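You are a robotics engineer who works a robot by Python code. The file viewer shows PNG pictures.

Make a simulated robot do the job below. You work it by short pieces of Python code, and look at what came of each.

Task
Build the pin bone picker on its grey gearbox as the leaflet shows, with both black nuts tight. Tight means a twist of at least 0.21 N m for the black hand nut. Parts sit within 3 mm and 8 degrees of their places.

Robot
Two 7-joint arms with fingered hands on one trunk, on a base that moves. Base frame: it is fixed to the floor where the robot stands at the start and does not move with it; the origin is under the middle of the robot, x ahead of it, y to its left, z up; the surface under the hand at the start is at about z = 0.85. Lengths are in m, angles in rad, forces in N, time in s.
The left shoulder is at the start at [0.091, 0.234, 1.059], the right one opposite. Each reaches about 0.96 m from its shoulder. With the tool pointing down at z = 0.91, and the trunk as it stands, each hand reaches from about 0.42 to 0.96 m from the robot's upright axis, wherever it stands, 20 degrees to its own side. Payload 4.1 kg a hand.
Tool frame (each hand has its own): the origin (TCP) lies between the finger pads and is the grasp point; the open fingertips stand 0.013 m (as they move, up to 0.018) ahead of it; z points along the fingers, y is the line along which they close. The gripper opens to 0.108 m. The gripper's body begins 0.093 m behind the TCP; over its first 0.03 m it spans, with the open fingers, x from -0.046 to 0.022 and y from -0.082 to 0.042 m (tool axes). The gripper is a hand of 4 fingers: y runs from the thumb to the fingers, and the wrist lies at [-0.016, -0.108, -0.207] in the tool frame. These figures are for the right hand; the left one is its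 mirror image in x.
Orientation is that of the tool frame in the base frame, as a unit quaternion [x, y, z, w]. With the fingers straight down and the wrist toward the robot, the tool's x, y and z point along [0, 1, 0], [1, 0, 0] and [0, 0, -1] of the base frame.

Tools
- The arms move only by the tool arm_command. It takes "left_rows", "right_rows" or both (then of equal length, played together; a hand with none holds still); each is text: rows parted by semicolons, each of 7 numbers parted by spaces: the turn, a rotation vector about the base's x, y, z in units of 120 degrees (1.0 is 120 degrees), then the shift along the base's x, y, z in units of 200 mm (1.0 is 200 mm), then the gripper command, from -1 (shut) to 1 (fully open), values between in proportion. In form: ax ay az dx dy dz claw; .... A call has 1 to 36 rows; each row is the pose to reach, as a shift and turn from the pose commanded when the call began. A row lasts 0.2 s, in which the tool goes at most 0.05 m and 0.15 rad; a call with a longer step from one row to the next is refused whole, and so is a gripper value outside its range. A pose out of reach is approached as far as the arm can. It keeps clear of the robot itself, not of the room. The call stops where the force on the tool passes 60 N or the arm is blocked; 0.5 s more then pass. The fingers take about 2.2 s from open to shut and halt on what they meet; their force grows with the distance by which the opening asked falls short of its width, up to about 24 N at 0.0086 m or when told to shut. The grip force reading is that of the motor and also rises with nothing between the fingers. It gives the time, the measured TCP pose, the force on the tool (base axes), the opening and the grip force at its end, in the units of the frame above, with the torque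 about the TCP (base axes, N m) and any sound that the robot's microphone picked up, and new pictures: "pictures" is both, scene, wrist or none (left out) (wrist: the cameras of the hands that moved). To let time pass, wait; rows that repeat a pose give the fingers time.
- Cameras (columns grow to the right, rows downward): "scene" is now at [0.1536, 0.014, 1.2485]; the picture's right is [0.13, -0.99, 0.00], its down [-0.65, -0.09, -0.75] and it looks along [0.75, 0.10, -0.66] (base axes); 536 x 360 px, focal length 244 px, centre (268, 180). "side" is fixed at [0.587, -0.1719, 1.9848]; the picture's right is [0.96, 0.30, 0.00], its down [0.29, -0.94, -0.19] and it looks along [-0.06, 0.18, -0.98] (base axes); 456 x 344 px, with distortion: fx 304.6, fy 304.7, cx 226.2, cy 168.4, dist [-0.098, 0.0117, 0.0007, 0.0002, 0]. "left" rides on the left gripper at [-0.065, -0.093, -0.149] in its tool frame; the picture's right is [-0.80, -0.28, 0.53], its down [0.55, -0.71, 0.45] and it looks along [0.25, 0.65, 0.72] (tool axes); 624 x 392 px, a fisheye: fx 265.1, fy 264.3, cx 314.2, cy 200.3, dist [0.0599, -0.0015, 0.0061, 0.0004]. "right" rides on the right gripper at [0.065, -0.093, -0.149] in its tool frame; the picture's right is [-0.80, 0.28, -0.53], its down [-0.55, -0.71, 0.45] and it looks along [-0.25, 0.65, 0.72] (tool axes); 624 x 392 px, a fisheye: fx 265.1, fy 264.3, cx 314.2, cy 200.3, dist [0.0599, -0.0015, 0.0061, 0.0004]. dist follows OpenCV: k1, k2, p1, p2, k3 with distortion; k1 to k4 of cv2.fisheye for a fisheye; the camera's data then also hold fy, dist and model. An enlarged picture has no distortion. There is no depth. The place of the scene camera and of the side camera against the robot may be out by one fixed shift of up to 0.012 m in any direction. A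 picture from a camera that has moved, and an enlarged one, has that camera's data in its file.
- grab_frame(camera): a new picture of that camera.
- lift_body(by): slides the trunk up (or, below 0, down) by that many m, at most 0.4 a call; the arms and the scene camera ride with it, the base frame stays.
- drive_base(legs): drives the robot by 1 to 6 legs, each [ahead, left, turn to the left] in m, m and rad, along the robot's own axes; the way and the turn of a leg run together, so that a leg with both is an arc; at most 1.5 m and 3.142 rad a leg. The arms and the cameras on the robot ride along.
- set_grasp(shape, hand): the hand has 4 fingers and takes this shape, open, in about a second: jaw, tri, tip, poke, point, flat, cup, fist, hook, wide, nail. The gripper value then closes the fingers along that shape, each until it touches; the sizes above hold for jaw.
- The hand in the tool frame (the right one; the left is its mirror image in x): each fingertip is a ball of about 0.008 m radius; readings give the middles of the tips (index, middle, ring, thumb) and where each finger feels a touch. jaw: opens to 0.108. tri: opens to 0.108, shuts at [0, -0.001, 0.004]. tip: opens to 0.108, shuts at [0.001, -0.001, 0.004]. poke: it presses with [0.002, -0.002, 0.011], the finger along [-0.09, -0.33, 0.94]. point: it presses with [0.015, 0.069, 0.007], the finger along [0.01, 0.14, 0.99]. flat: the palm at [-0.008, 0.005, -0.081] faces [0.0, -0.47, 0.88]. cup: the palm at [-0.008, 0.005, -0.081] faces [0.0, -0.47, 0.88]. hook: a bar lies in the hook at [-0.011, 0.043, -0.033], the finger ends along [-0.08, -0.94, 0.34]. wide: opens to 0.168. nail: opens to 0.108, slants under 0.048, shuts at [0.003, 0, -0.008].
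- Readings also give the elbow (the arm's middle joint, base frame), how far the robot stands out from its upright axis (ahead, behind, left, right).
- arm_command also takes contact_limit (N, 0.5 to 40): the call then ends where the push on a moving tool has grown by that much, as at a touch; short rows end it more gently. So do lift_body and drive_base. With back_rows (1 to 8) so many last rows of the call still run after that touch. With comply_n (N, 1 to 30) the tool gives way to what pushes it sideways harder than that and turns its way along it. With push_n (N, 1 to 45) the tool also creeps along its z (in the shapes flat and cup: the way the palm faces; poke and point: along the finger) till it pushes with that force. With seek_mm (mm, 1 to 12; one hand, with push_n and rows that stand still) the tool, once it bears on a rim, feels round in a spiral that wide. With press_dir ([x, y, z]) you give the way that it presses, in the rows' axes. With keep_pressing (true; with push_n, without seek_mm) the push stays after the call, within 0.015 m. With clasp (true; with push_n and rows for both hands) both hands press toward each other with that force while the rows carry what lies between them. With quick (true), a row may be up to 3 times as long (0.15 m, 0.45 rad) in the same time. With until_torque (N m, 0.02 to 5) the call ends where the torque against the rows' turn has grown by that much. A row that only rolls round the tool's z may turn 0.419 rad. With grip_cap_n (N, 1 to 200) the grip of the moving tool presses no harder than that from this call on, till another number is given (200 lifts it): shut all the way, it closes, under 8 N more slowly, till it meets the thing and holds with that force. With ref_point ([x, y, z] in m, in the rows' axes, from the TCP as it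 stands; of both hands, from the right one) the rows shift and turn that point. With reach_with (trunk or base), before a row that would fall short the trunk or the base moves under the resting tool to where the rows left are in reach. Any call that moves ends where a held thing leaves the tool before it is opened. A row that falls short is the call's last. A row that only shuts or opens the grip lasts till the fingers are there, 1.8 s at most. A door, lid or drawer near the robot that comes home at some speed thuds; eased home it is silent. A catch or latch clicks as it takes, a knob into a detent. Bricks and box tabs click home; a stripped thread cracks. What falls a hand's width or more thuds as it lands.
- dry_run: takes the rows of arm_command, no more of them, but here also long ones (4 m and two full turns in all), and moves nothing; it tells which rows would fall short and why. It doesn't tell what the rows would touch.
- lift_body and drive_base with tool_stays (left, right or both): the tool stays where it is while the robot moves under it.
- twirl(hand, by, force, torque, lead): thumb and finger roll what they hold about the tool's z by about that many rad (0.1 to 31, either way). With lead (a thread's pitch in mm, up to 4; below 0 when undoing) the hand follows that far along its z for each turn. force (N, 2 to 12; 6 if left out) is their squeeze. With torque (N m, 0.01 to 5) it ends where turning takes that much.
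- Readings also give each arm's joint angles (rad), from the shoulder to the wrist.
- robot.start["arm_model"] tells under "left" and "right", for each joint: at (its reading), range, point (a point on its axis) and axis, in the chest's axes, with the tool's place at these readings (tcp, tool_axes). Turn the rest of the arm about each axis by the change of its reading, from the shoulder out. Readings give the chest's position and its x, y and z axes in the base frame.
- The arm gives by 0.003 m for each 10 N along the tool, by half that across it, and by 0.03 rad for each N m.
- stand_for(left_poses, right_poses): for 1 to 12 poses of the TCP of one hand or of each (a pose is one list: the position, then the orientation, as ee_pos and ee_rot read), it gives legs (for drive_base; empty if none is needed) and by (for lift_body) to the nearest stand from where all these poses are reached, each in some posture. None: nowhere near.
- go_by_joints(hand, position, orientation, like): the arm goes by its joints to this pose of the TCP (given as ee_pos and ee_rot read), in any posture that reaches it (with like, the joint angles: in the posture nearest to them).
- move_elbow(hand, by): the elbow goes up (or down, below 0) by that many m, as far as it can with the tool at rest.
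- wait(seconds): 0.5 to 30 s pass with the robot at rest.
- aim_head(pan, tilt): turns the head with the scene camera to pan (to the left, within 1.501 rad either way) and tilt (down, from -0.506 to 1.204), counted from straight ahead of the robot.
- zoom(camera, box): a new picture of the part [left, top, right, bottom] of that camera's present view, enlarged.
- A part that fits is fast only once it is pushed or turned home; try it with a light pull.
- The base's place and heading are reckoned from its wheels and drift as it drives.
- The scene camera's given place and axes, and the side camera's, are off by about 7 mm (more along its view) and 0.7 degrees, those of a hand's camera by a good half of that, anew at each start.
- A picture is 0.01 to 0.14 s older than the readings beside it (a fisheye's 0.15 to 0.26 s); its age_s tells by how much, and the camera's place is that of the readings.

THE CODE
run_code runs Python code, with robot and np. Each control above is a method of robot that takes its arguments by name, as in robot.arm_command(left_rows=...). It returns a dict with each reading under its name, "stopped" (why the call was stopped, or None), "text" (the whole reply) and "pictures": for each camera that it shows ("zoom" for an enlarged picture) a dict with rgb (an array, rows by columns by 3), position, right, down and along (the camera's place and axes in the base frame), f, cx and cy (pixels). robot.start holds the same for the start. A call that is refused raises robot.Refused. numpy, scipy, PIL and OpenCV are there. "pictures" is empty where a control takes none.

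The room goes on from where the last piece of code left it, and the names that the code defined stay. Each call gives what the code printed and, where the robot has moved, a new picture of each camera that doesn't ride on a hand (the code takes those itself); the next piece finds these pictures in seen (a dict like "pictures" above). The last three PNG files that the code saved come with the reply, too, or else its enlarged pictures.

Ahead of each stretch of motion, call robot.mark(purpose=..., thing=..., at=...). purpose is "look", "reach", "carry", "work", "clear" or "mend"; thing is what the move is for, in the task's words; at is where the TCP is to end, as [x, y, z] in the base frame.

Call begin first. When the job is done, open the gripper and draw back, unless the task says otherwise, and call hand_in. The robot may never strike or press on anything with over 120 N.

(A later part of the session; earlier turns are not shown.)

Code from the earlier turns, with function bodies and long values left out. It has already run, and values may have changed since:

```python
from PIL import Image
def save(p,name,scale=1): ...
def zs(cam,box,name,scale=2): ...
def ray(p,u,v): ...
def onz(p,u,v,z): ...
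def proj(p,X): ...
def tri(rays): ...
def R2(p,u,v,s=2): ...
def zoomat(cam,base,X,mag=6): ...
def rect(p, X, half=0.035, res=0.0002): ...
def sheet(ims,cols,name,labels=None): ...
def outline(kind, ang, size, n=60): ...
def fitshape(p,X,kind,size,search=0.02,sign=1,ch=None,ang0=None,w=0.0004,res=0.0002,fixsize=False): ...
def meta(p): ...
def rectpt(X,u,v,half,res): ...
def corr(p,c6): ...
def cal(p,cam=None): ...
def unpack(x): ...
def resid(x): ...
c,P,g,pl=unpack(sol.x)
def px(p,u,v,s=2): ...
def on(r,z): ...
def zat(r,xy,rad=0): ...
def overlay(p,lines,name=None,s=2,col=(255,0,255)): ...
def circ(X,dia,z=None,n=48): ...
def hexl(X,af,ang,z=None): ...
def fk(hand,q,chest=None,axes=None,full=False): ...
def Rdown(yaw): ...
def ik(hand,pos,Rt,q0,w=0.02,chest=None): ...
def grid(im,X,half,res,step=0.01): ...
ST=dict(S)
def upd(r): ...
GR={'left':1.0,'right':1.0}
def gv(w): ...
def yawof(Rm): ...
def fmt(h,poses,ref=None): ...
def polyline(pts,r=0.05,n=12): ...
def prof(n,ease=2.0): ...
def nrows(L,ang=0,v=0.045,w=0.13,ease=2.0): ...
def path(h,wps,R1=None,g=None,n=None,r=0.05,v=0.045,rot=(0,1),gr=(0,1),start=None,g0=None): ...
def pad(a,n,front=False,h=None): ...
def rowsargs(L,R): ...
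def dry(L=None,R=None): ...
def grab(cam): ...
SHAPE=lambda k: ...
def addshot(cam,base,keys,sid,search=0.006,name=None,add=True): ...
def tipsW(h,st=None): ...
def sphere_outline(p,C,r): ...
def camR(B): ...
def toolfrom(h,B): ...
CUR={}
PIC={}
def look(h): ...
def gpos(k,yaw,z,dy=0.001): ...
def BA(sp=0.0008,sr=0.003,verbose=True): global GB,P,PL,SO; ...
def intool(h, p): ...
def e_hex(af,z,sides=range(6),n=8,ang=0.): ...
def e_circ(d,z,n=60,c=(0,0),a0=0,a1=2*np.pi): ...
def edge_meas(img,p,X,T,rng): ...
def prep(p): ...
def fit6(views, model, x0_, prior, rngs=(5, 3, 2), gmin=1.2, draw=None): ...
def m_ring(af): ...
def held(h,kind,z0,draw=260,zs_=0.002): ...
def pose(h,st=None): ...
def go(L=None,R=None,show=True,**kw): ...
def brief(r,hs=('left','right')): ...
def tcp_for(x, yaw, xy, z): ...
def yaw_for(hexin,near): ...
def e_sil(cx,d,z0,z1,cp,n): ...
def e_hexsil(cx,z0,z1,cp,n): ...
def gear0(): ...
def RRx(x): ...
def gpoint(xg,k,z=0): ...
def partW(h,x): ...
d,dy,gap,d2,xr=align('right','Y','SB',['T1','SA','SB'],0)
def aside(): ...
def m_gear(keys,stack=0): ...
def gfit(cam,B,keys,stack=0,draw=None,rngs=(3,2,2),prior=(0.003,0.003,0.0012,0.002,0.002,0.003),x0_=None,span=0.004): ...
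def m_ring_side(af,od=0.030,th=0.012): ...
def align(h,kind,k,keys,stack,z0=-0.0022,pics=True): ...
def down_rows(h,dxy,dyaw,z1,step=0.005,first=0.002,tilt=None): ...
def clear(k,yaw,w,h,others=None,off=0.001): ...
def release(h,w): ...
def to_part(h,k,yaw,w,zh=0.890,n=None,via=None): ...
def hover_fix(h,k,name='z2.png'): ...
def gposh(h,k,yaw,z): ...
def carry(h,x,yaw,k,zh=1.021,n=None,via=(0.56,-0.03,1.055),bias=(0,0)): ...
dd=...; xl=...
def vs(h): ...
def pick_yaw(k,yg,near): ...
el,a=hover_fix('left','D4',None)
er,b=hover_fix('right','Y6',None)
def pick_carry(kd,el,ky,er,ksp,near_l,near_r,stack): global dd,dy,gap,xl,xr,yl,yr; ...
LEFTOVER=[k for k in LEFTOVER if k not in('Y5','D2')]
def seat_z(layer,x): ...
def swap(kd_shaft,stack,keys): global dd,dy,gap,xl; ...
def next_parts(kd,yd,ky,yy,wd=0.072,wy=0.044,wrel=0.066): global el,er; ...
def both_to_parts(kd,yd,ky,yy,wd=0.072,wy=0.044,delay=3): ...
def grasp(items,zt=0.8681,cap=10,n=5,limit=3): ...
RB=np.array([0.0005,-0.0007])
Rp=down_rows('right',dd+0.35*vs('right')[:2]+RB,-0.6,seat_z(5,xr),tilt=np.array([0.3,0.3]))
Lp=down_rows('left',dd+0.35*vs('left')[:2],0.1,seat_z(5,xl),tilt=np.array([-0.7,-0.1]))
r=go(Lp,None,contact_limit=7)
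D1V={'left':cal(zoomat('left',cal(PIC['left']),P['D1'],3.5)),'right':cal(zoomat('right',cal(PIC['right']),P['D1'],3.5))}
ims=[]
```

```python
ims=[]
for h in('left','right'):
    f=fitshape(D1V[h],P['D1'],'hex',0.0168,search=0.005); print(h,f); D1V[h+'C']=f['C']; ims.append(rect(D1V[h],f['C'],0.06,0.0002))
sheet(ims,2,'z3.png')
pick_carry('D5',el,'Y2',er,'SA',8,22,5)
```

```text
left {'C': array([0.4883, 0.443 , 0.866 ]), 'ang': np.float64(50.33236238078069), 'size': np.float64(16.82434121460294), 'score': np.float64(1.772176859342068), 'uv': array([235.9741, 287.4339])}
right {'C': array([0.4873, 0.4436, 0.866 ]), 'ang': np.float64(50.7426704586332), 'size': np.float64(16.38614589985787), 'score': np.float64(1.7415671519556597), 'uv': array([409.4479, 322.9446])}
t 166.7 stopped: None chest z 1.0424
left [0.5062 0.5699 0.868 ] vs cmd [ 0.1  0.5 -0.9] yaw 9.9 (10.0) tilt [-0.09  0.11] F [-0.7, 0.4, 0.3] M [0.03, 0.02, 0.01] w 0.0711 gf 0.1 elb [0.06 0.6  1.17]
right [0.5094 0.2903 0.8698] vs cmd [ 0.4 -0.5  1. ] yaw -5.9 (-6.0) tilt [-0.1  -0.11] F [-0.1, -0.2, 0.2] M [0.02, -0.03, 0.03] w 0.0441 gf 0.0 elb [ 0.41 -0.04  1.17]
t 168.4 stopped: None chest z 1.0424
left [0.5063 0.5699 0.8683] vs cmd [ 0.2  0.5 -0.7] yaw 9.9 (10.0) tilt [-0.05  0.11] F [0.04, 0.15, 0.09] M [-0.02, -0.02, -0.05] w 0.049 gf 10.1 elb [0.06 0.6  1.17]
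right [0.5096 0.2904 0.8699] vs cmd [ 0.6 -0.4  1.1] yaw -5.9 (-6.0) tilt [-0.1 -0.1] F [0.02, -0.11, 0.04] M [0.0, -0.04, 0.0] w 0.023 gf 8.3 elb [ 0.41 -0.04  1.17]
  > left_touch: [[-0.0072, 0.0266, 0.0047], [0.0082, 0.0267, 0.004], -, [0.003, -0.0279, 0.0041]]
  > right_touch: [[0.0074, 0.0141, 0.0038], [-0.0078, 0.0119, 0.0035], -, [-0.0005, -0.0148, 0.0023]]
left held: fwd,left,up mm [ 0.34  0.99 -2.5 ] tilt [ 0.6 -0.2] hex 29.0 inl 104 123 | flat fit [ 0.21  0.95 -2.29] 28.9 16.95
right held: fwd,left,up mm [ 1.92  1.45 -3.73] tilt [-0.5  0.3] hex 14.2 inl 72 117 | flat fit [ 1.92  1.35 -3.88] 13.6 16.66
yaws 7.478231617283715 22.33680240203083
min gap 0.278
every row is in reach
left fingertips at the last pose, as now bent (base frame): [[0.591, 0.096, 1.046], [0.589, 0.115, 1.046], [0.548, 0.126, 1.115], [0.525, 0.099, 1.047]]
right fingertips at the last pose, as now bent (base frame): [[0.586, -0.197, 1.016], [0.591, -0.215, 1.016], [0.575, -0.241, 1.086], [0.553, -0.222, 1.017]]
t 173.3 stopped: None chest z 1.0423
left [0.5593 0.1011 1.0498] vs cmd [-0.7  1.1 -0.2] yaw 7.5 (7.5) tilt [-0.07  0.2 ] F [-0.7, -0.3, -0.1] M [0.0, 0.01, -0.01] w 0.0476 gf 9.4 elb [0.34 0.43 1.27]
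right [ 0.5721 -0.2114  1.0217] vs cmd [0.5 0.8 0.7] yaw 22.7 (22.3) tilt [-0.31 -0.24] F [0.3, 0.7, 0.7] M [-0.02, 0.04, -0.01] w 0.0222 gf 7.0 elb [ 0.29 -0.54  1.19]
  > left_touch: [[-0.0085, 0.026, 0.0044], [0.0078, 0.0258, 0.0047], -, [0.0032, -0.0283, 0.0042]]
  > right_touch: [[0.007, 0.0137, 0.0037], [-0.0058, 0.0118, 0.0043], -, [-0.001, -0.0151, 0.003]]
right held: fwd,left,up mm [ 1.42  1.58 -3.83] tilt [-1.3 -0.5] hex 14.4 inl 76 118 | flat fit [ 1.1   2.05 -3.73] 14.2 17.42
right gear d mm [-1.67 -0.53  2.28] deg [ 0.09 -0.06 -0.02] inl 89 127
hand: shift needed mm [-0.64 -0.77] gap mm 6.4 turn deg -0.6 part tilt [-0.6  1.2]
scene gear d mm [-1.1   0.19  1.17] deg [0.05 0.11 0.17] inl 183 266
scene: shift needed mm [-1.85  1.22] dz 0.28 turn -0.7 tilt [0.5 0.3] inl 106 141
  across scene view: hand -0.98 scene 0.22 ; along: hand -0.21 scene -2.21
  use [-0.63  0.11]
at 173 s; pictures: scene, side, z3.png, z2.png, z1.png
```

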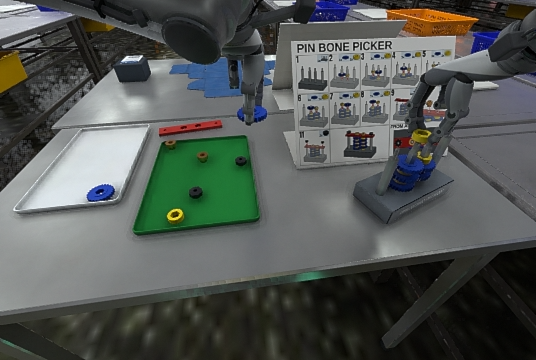

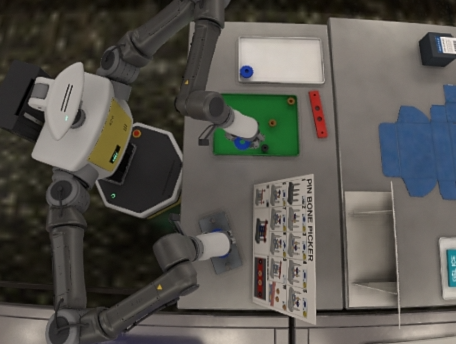

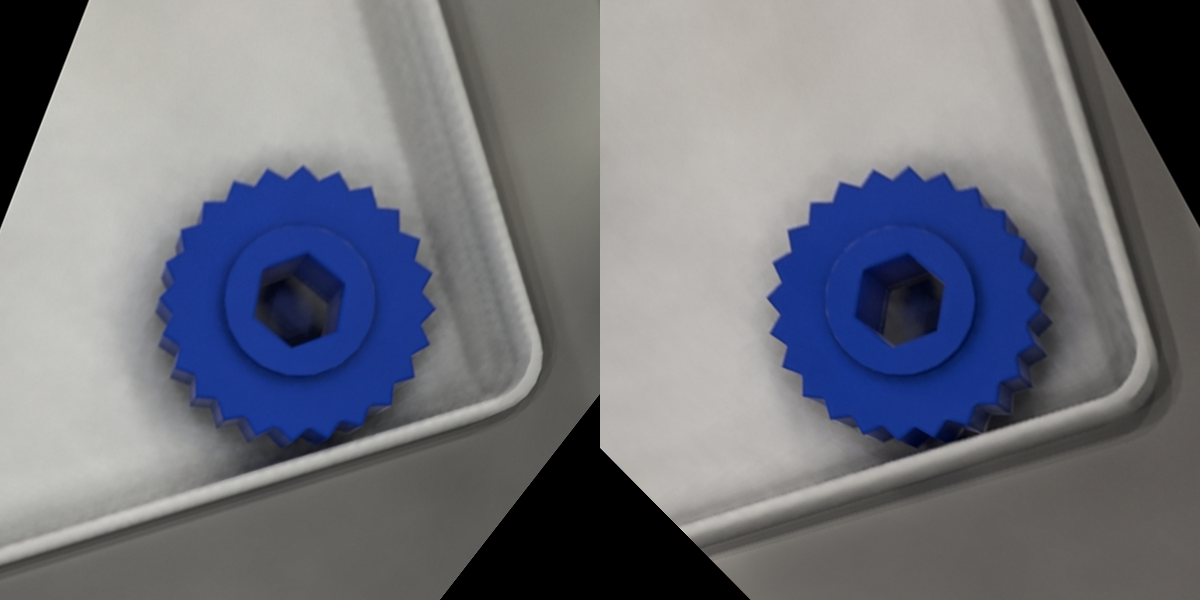

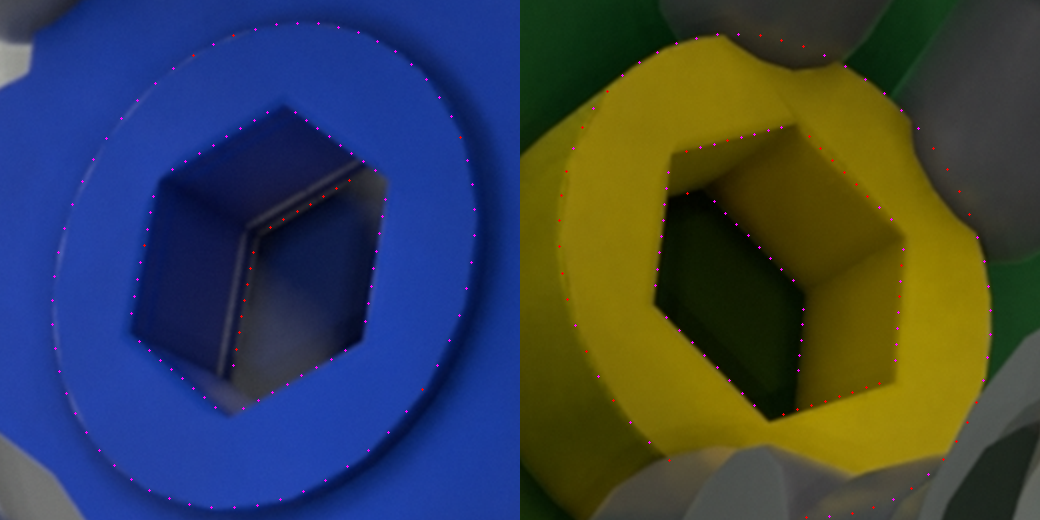

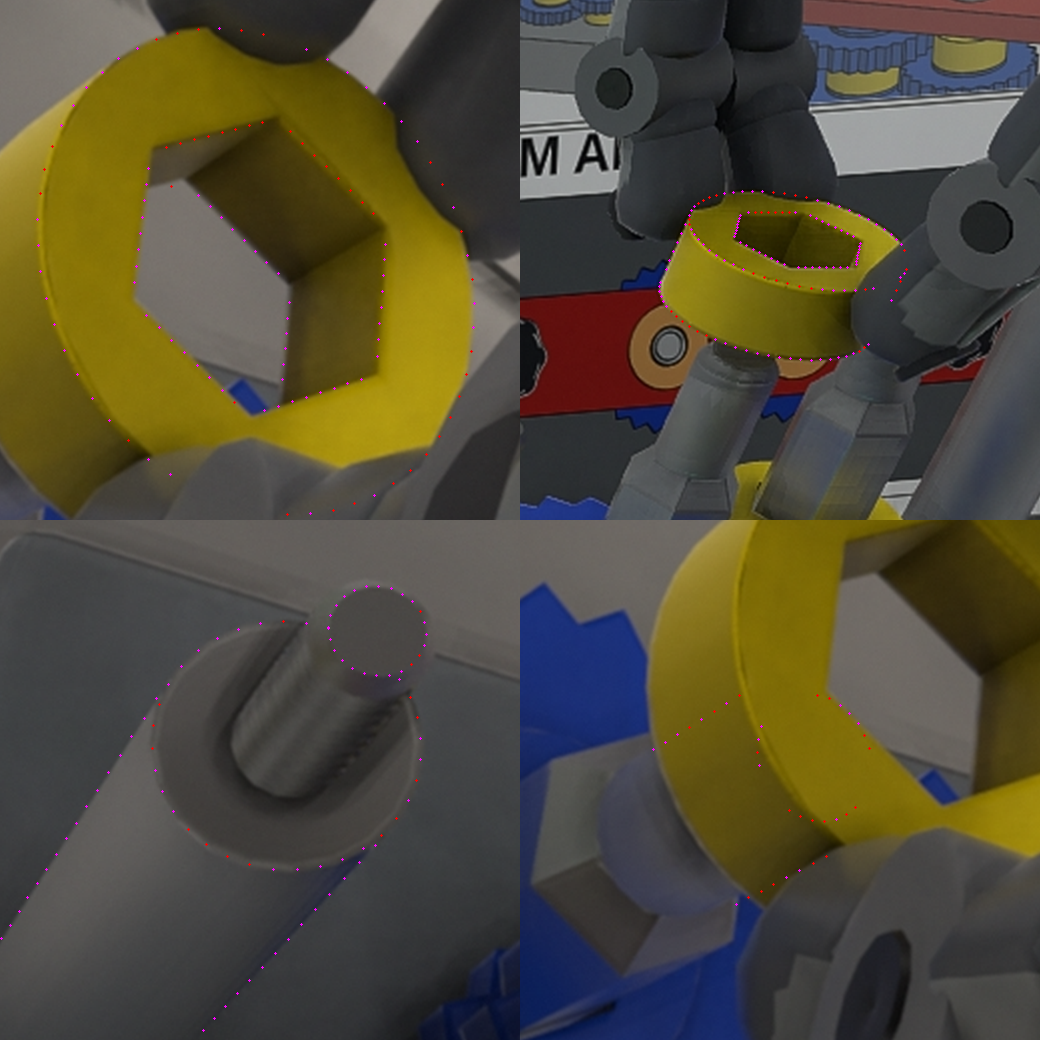

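```python
Rp=down_rows('right',dd+0.35*vs('right')[:2]+RB*0.8,-0.6,seat_z(6,xr),tilt=np.array([0,0.7]))
r=go(None,Rp,contact_limit=7)
if not r['stopped'] or CUR['right'][0][2]<0.974: swap('SB',5,['T2','T1'])
```

```text
t 176.0 stopped: None chest z 1.0422
right [ 0.5713 -0.2115  0.9701] vs cmd [-0.2  0.9 -0.4] yaw 22.0 (21.7) tilt [0.14 0.58] F [3.1, 1.0, 0.8] M [0.01, -0.04, -0.01] w 0.0234 gf 8.6 elb [ 0.29 -0.55  1.17]
  > left_touch: [[-0.0088, 0.026, 0.0041], [0.0086, 0.0256, 0.004], -, [0.0034, -0.0283, 0.0047]]
  > right_touch: [[0.0079, 0.0144, 0.0041], [-0.0061, 0.0123, 0.0048], -, [-0.0001, -0.0143, 0.003]]
left held: fwd,left,up mm [-0.23  0.71 -3.12] tilt [ 0.2 -1.3] hex 28.3 inl 110 122 | flat fit [-0.54  0.54 -2.5 ] 28.9 16.93
min gap 0.235
every row is in reach
left fingertips at the last pose, as now bent (base frame): [[0.629, -0.252, 1.017], [0.628, -0.233, 1.017], [0.59, -0.22, 1.092], [0.564, -0.248, 1.018]]
right fingertips at the last pose, as now bent (base frame): [[0.631, -0.478, 1.055], [0.628, -0.495, 1.055], [0.588, -0.505, 1.12], [0.57, -0.477, 1.057]]
t 181.4 stopped: None chest z 1.0409
left [ 0.5985 -0.2461  1.0199] vs cmd [-0.5  0.6 -1.1] yaw 8.2 (8.2) tilt [0.07 0.3 ] F [0.1, 1.0, -0.4] M [0.02, 0.02, -0.01] w 0.0477 gf 10.4 elb [0.4  0.09 1.25]
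right [ 0.6007 -0.4792  1.061 ] vs cmd [0.7 0.8 1. ] yaw -11.7 (-12.0) tilt [-0.38  0.01] F [-0.4, 0.2, 0.3] M [0.01, -0.01, 0.03] w 0.045 gf 0.1 elb [ 0.19 -0.59  1.19]
  > left_touch: [[-0.0086, 0.026, 0.0034], [0.0073, 0.0261, 0.004], -, [0.0032, -0.0279, 0.0044]]
left held: fwd,left,up mm [-0.2   0.83 -2.82] tilt [ 0.3 -0.9] hex 28.7 inl 121 122 | flat fit [ 0.67  1.04 -3.12] 32.9 16.15
left gear d mm [-0.71 -0.78 -0.25] deg [ 0.06  0.08 -0.  ] inl 124 184
hand: shift needed mm [ 1.65 -1.57] gap mm 8.2 turn deg -0.4 part tilt [-1.  -0.7]
scene gear d mm [-1.22  0.24  0.82] deg [0.07 0.21 0.18] inl 184 260
scene: shift needed mm [-0.24  0.46] dz -0.34 turn -0.7 tilt [-0.8 -0.7] inl 91 107
  across scene view: hand -0.55 scene 0.28 ; along: hand 2.21 scene -0.44
  use [ 1.45 -0.84]
at 181 s; pictures: scene, side, z2.png, z1.png
```

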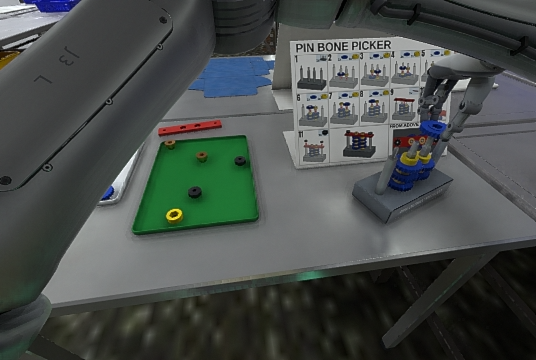

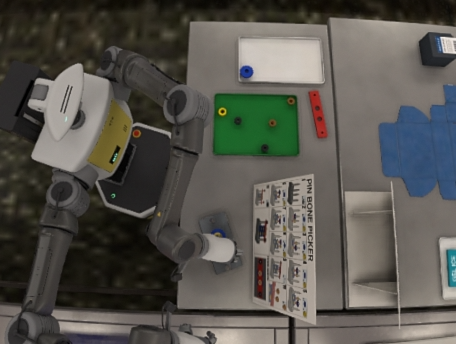

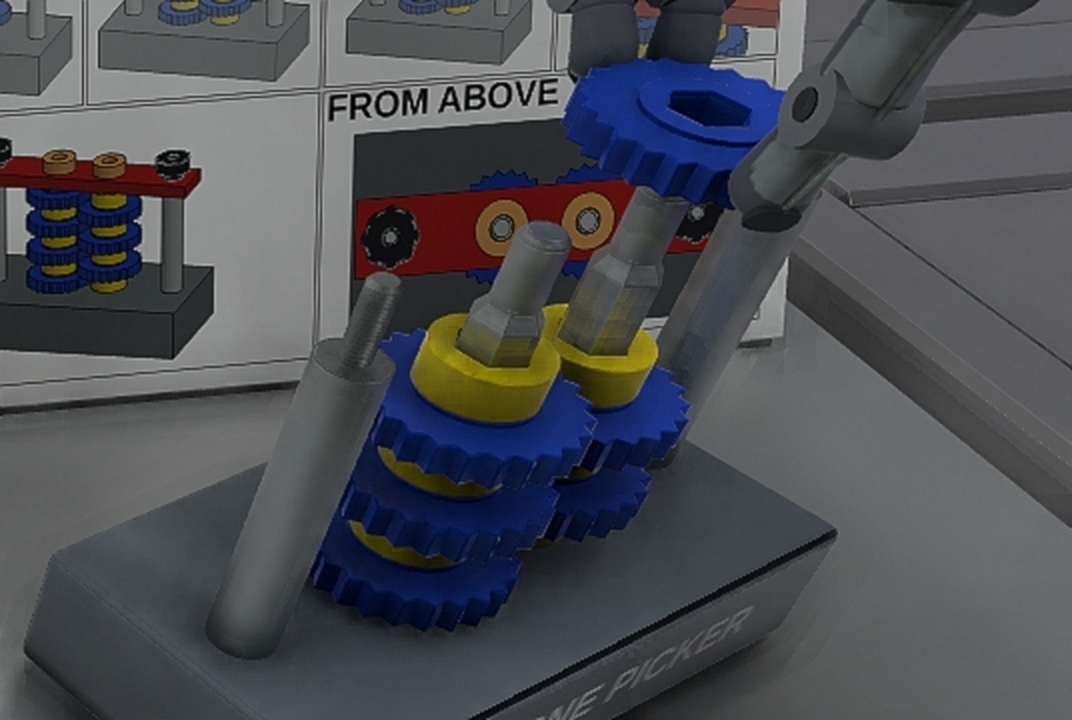

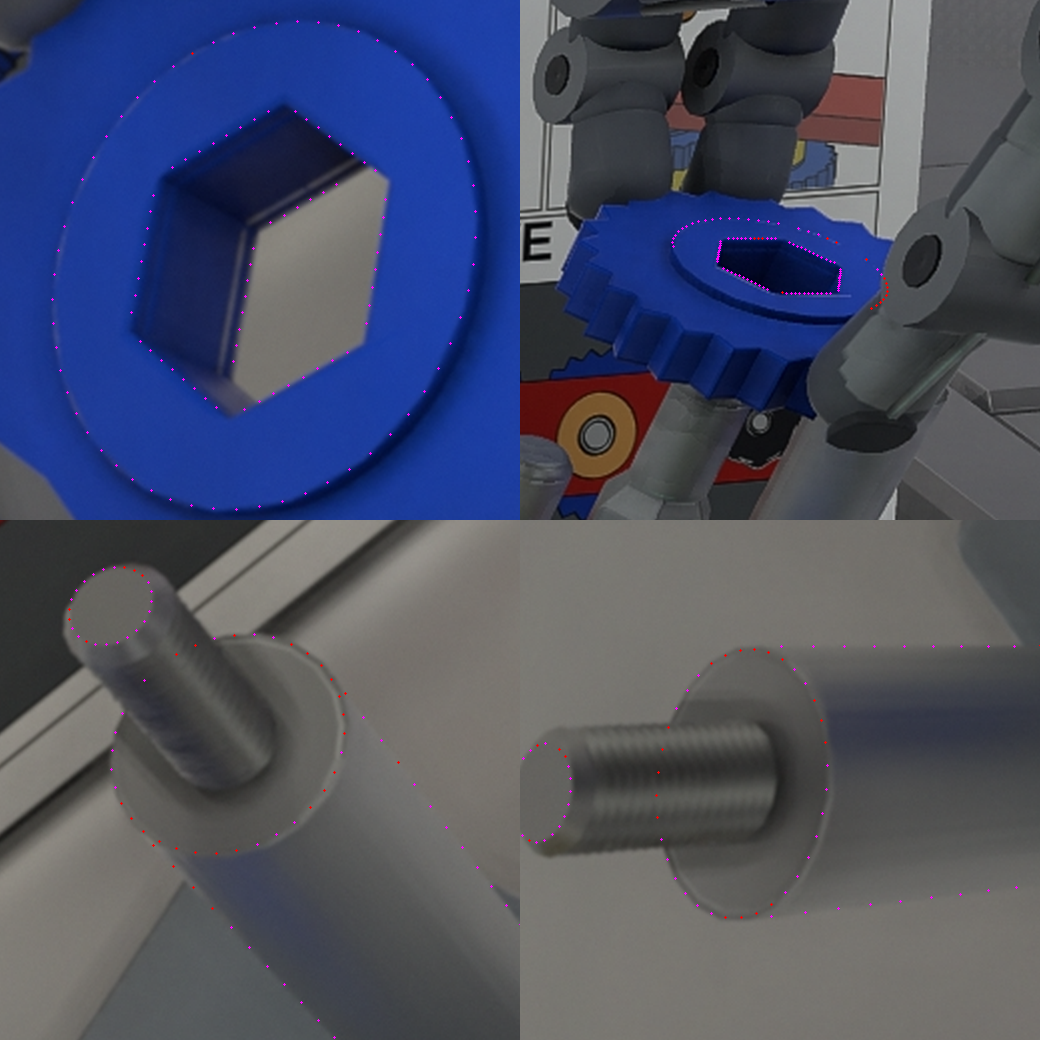

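```python
Lp=down_rows('left',dd+0.35*vs('left')[:2],-0.5,seat_z(6,xl),tilt=np.array([-0.8,-0.6]))
r=go(Lp,None,contact_limit=7)
def to_pose(h,tg,yaw,w,n=None,via=None,rot1=0.9):
    p=pose(h)[0]; tg=np.array(tg,float); wps=[]; rr=[]
    if p[2]<1.03: wps.append(np.r_[p[:2],1.06]); rr.append(0.03)
    wps.append(via if via is not None else [0.55,0.0,1.06]); rr.append(0.1)
    wps+=[tg+[0,0,0.075],tg]; rr.append(0.055)
    out,L=polyline([p]+wps,rr); s0=(1.03-p[2])/L[-1] if p[2]<1.03 else 0.02
    return path(h,wps,yaw,gv(w),n=n,r=rr,rot=(s0,rot1),gr=(s0,0.65))
def thumb_target(C,r_=0.0365,ang=255.): return np.array(C[:2])+r_*np.array([np.cos(np.radians(ang)),np.sin(np.radians(ang))])
if not r['stopped'] or CUR['left'][0][2]<0.974:
    for yD in(80,72):
        th=np.array([0.0045,-0.0405]); tD=thumb_target(P['D1'])-Rdown(yD)[:2,:2]@th
        Lp=to_pose('left',np.r_[tD,0.888],yD,0.066,via=[0.58,0.1,1.06]); print(yD,tD,len(Lp))
        d=dry(Lp+[(np.r_[tD,0.868],Rdown(yD),gv(0.066))],None)
```

```text
t 184.1 stopped: None chest z 1.0411
left [ 0.5999 -0.2461  0.9691] vs cmd [-0.5  1.1 -0.4] yaw 7.8 (7.7) tilt [-0.79 -0.35] F [0.0, 0.1, -1.0] M [-0.01, 0.02, 0.03] w 0.0478 gf 10.5 elb [0.42 0.09 1.23]
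  > left_touch: [[-0.0087, 0.0264, 0.0033], [0.0076, 0.0259, 0.0038], -, [0.0037, -0.0282, 0.0051]]
80 [0.4885 0.449 ] 22
every row is in reach
left fingertips at the last pose, as now bent (base frame): [[0.503, 0.477, 0.864], [0.484, 0.482, 0.864], [0.461, 0.45, 0.939], [0.479, 0.417, 0.865]]
72 [0.4938 0.447 ] 22
every row is in reach
left fingertips at the last pose, as now bent (base frame): [[0.512, 0.473, 0.864], [0.494, 0.48, 0.864], [0.466, 0.452, 0.939], [0.48, 0.416, 0.865]]
at 184 s; pictures: scene, side
```

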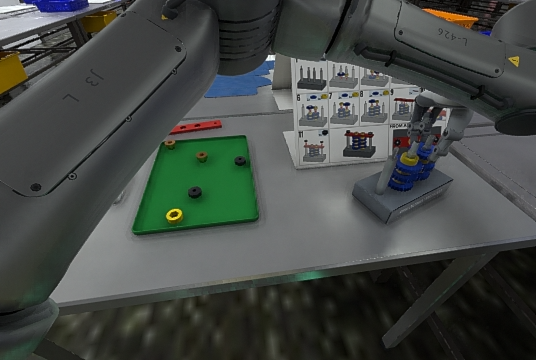

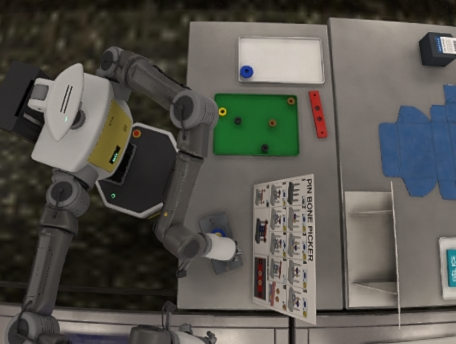

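```python
robot.mark(purpose='clear',thing='blue disc',at=[0.6,-0.246,1.06])
release('left',0.066)
yD=80; th=np.array([0.0045,-0.0405]); tD=thumb_target(P['D1'])-Rdown(yD)[:2,:2]@th
Lp=to_pose('left',np.r_[tD,0.884],yD,0.066,via=[0.58,0.1,1.06]); Lp+=[Lp[-1]]
robot.mark(purpose='reach',thing='blue disc',at=[float(tD[0]),float(tD[1]),0.868])
r=go(Lp,None); print(ST['left_fingertips'])
def corner_views():
    SC=grab('scene'); SD=grab('side'); out={}
    for cam,B,m in(('left',PIC['left'],4),('scene',SC,6),('side',SD,6)):
        p=cal(zoomat(cam,cal(B),P['D1']+[-0.005,-0.018,0.004],m)); f=fitshape(p,P['D1'],'hex',0.0168,search=0.005); out[cam]=(p,f)
        T=CUR['left'][0]+np.array(ST['left_fingertips'])@CUR['left'][1].T
        if cam!='left': T=T+f['C']-out['left'][1]['C']
        print(cam,(f['C']-P['D1'])*1000,round(f['ang'],1),round(f['score'],2),'thumb rel disc',((T[3]-f['C'])*1000).round(1))
        overlay(p,[sphere_outline(p,t,0.008) for t in T[[0,1,3]]]+[circ(np.r_[T[3][:2],0.866],0.016)],'z_%s.png'%cam,s=2)
    return out
CV=corner_views()
```

```text
t 190.8 stopped: None chest z 1.043
left [0.4889 0.4529 0.8832] vs cmd [ 0.4  3.9 -0.8] yaw 80.0 (80.0) tilt [-0.17  0.13] F [-0.5, 0.2, 0.5] M [0.02, -0.02, -0.02] w 0.0649 gf 0.0 elb [0.21 0.58 1.19]
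[[-0.0089, 0.0401, 0.0035], [0.0088, 0.0414, 0.005], [0.0266, -0.0079, -0.0599], [0.0041, -0.0417, 0.002]]
left [-0.5666  1.9754  0.    ] 49.5 1.84 thumb rel disc [ -8.3 -34.6  15.1]
scene [0.0155 0.1739 0.    ] 51.4 1.94 thumb rel disc [ -8.3 -34.6  15.1]
side [0.4185 0.7528 0.    ] 27.8 0.57 thumb rel disc [ -8.3 -34.6  15.1]
at 191 s; pictures: scene, side, z_left.png, z_scene.png, z_side.png
```

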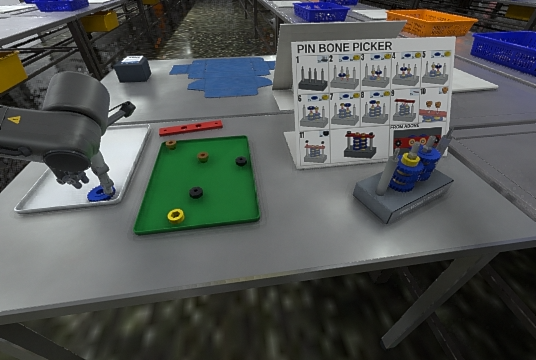

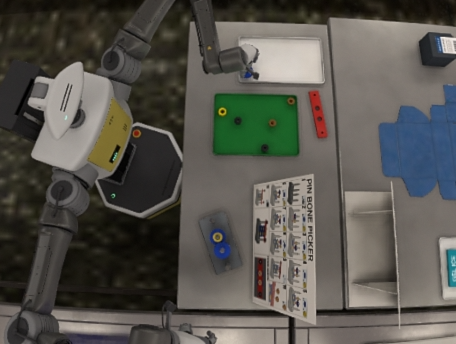

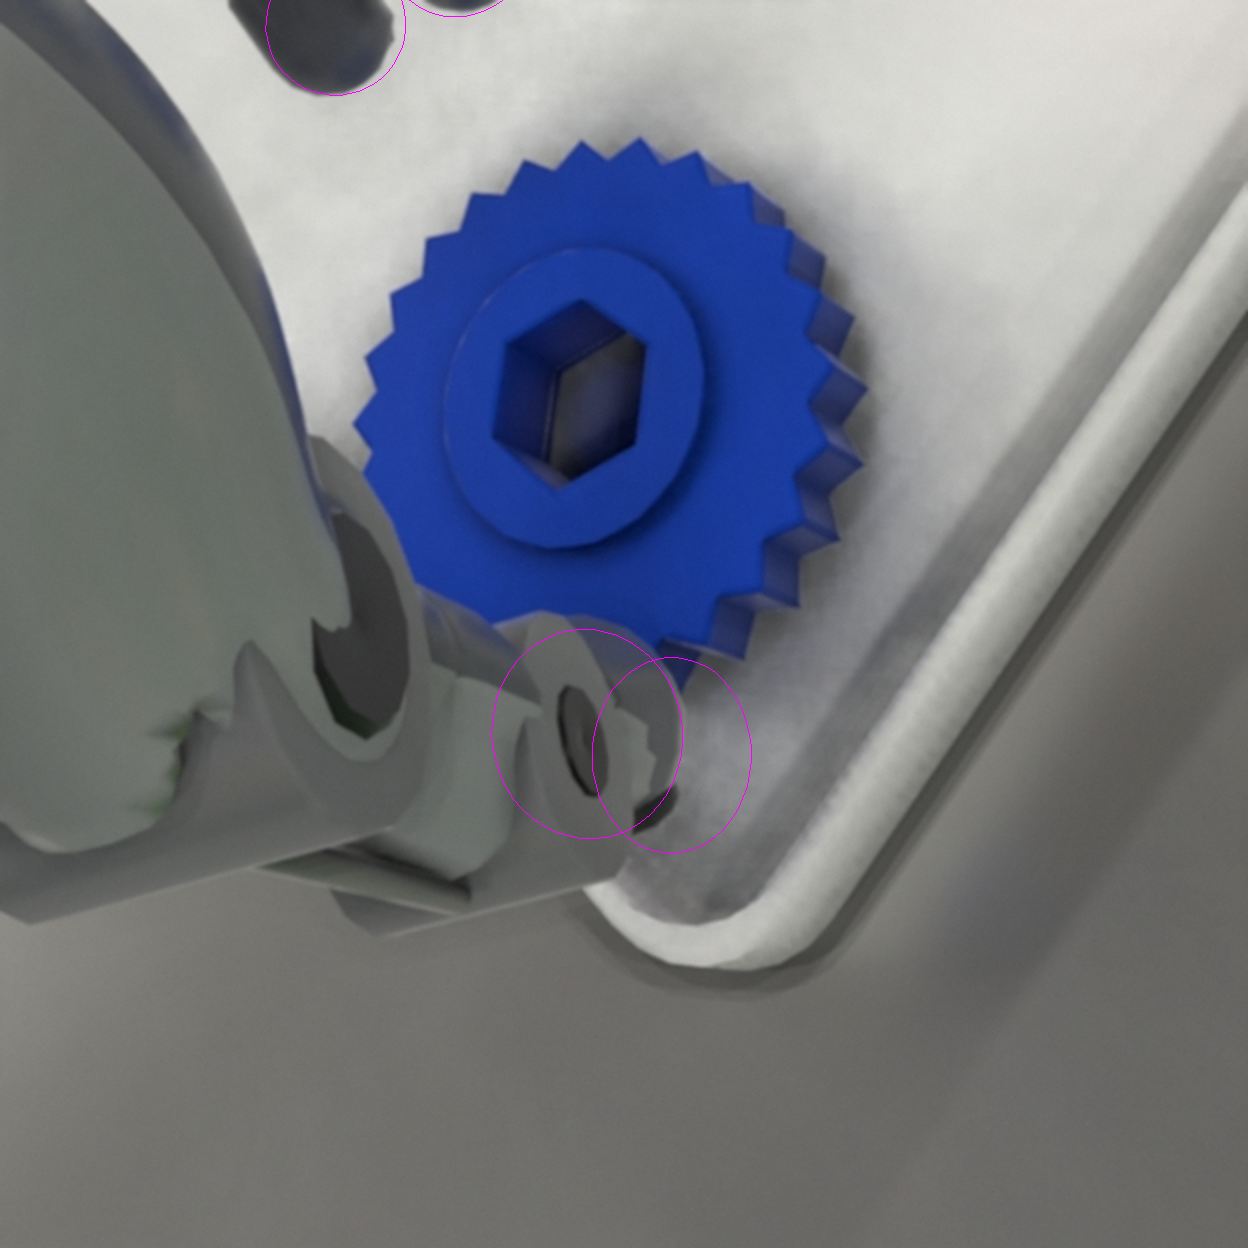

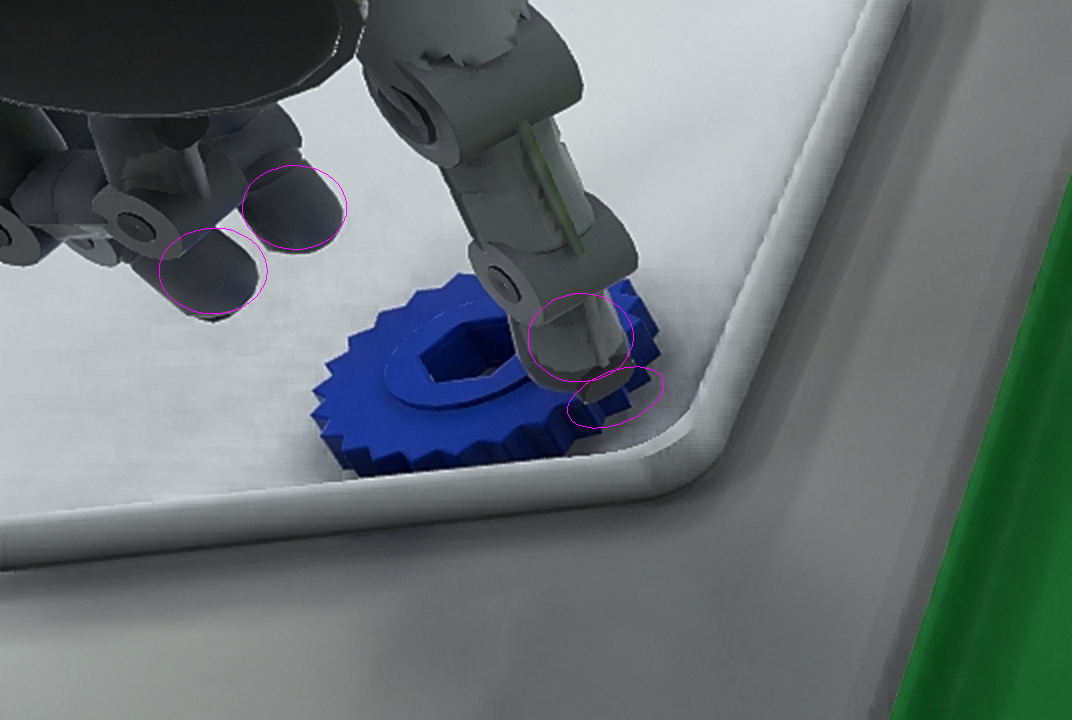

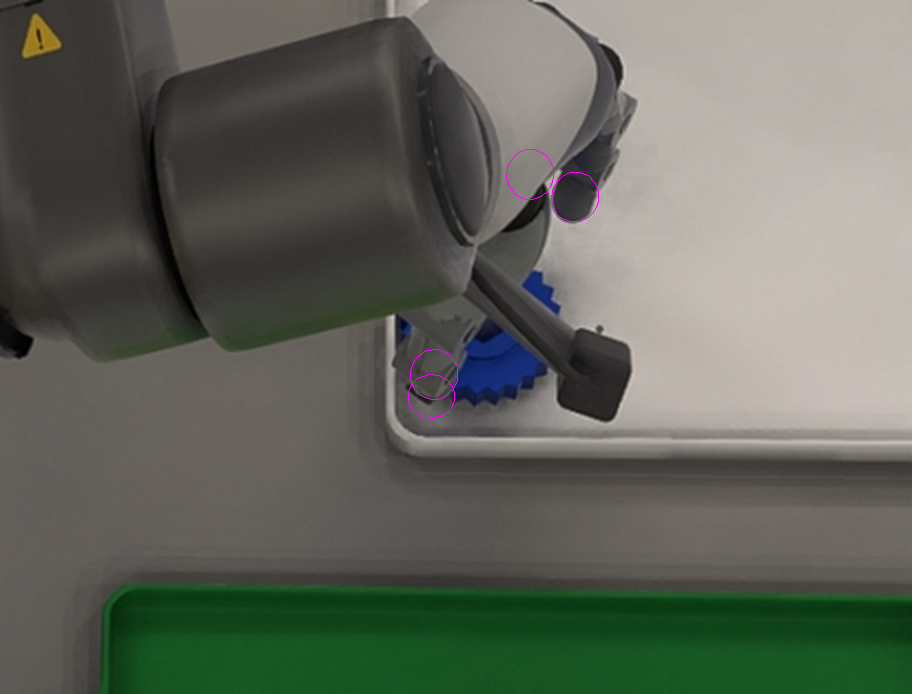

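```python
p,Rm=pose('left'); xy=p[:2]+[-0.0011,-0.0019]
Lp=[(np.r_[xy,z],Rm,GR['left']) for z in(0.882,0.879,0.876,0.873,0.8705,0.8685)]
r=go(Lp,None,contact_limit=2.5); print(ST['left_fingertips'])
CV=corner_views()
```

```text
t 192.5 stopped: None chest z 1.043
left [0.4881 0.448  0.8684] vs cmd [ 0.7  0.9 -0.1] yaw 79.9 (80.0) tilt [-0.13  0.14] F [0.6, 0.2, 0.3] M [0.01, 0.04, -0.02] w 0.0649 gf 0.1 elb [0.22 0.57 1.19]
[[-0.0089, 0.0401, 0.0035], [0.0088, 0.0414, 0.005], [0.0266, -0.0079, -0.0599], [0.0041, -0.0417, 0.002]]
left [-0.2243 -0.5465  0.    ] 49.8 1.71 thumb rel disc [ -9.5 -36.9   0.3]
scene [ 0.1324 -0.0409  0.    ] 50.7 2.29 thumb rel disc [ -9.5 -36.9   0.3]
side [-0.1516 -3.0078  0.    ] 25.9 0.88 thumb rel disc [ -9.5 -36.9   0.3]
at 193 s; pictures: scene, side, z_left.png, z_scene.png, z_side.png
```

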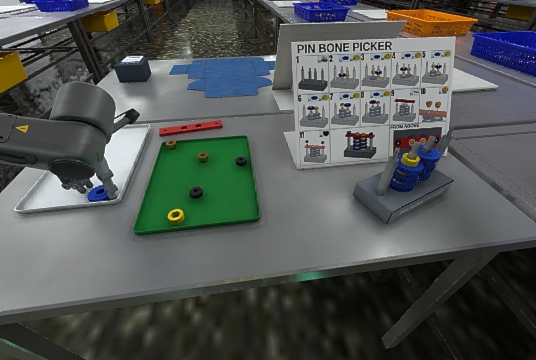

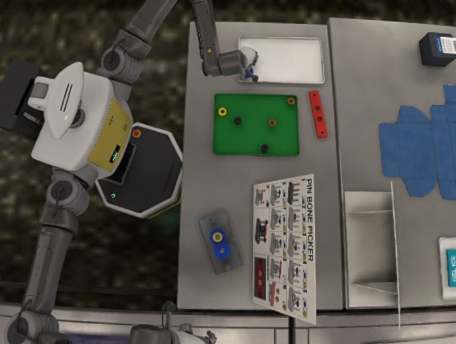

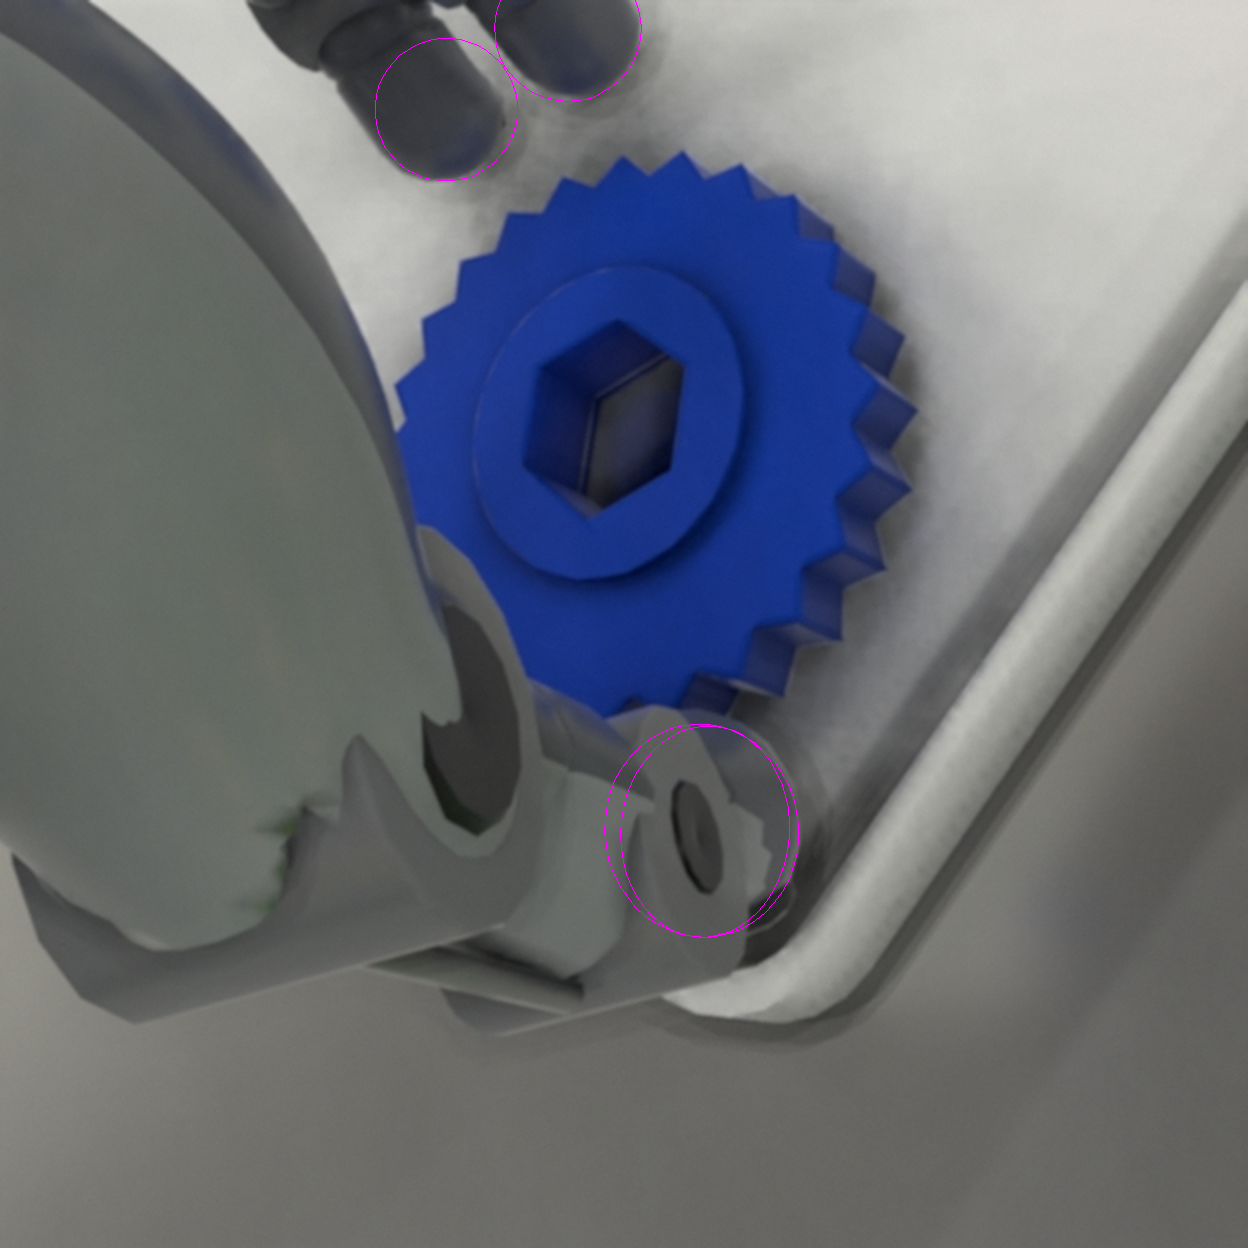

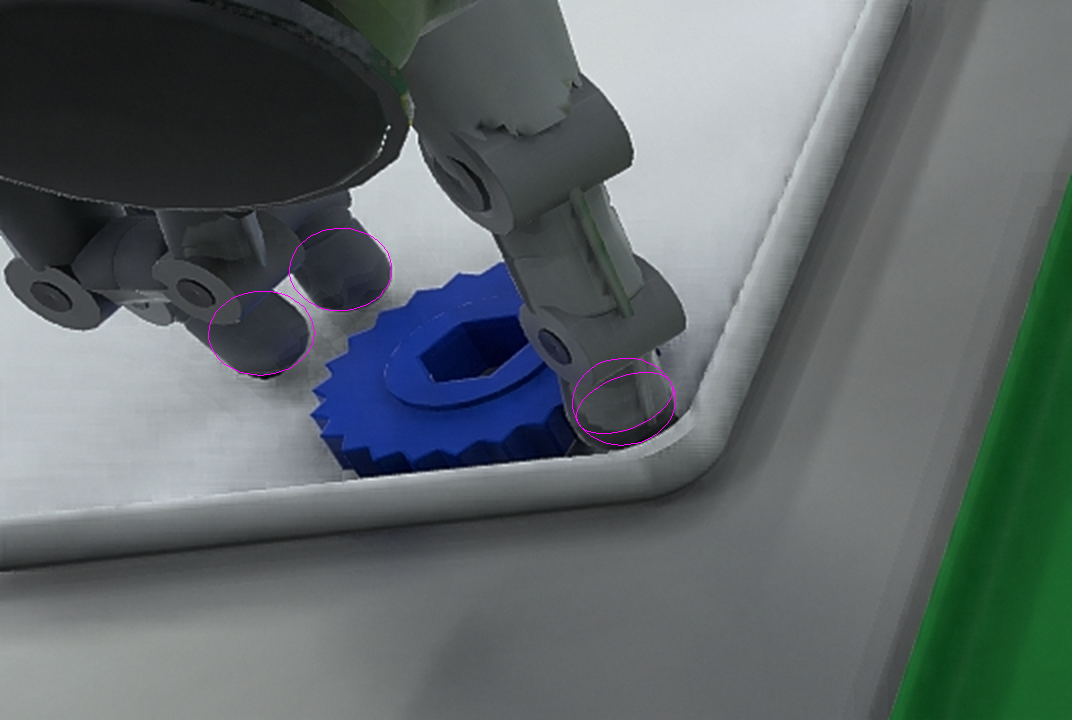

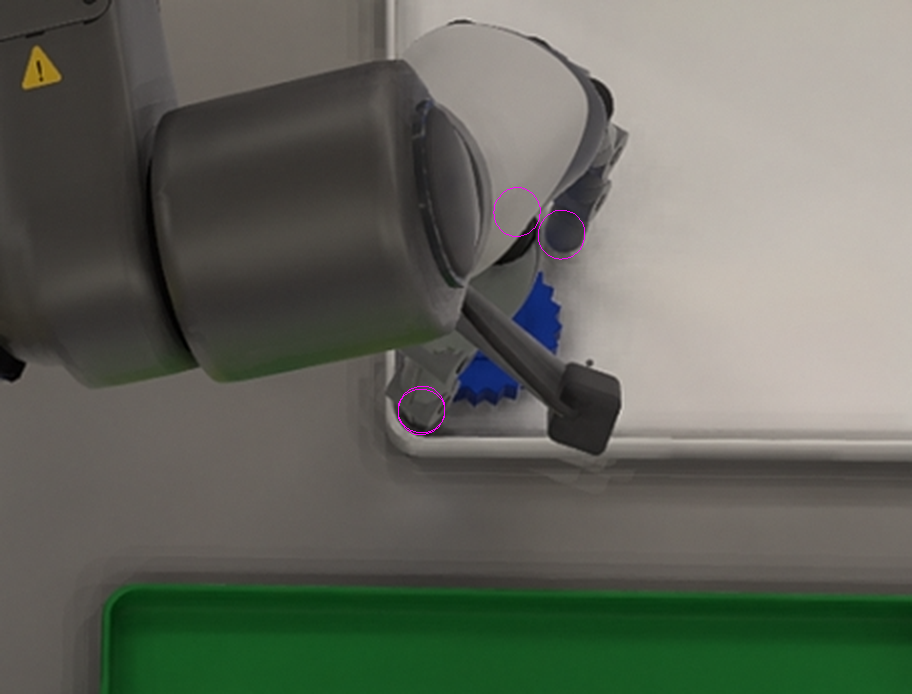

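```python
p,Rm=pose('left')
r=go([(p,Rm,-1)],None,grip_cap_n=10)
xl,a,_=held('left','D',0.866-CUR['left'][0][2],zs_=0.001); Image.fromarray(a).save('z2.png')
yl=yaw_for(np.degrees(xl[5]),10); print(yl)
if 0.042<ST['left_width']<0.056:
    LEFTOVER.remove('D1')
    tg=tcp_for(xl,yl,P['SA'],1.021); tg[:2]+=[-0.0015,0]
    Lp=path('left',[p+[0.028,0.009,0.10],[0.57,-0.03,1.055],tg+[0,0,0.03],tg],yl,r=[0.06,0.09,0.025],rot=(0.08,0.88)); Lp+=[Lp[-1]]
    d=dry(Lp,None)
    if 'every row is in reach' in d['text']:
        robot.mark(purpose='carry',thing='blue disc',at=[float(P['SA'][0]),float(P['SA'][1]),0.981])
        r=go(Lp,None)
        dd,dy,gap,dis,xl=align('left','D','SA',['SB','T2','T1'],6,z0=xl[2])
```

```text
t 193.6 stopped: None chest z 1.043
left [0.4882 0.4481 0.8683] vs cmd [ 0.8  1.  -0.2] yaw 79.9 (80.0) tilt [-0.13  0.13] F [-0.03, 0.02, 0.23] M [-0.02, -0.02, -0.04] w 0.0514 gf 10.5 elb [0.22 0.57 1.19]
  > left_touch: [[-0.0085, 0.027, 0.0034], [0.0067, 0.0274, 0.0036], -, [0.0029, -0.0271, 0.0028]]
left held: fwd,left,up mm [-0.18  1.32 -2.47] tilt [ 0.2 -0. ] hex 30.1 inl 107 123 | flat fit [-0.22  1.28 -2.35] 29.8 16.97
6.44014426314148
every row is in reach
left fingertips at the last pose, as now bent (base frame): [[0.605, -0.217, 1.017], [0.604, -0.198, 1.017], [0.561, -0.185, 1.082], [0.538, -0.211, 1.018]]
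t 199.1 stopped: None chest z 1.0431
left [ 0.5717 -0.2122  1.0196] vs cmd [-1.  -1.1 -1.4] yaw 6.6 (6.4) tilt [-0.13  0.06] F [-0.3, 0.7, -0.6] M [-0.02, 0.01, 0.0] w 0.0489 gf 10.0 elb [0.41 0.13 1.27]
  > left_touch: [[-0.0076, 0.0272, 0.0034], [0.0083, 0.0273, 0.0047], -, [0.0031, -0.027, 0.0034]]
left held: fwd,left,up mm [ 0.59  0.84 -2.13] tilt [ 0.1 -0.6] hex 29.9 inl 117 123 | flat fit [ 1.38  1.02 -2.47] 33.5 16.12
left gear d mm [-3.27 -0.69  0.2 ] deg [0.14 0.07 0.15] inl 159 233
hand: shift needed mm [-1.67  0.76] gap mm 8.0 turn deg 0.2 part tilt [-0.5 -0.2]
scene gear d mm [-1.66  0.51  1.29] deg [0.01 0.15 0.22] inl 174 253
scene: shift needed mm [-3.61  2.25] dz -0.31 turn 0.2 tilt [ 0.7 -0. ] inl 95 108
  across scene view: hand -0.10 scene 0.33 ; along: hand -1.84 scene -4.24
  use [-1.97  1.23]
at 199 s; pictures: scene, side, z2.png, z1.png
```

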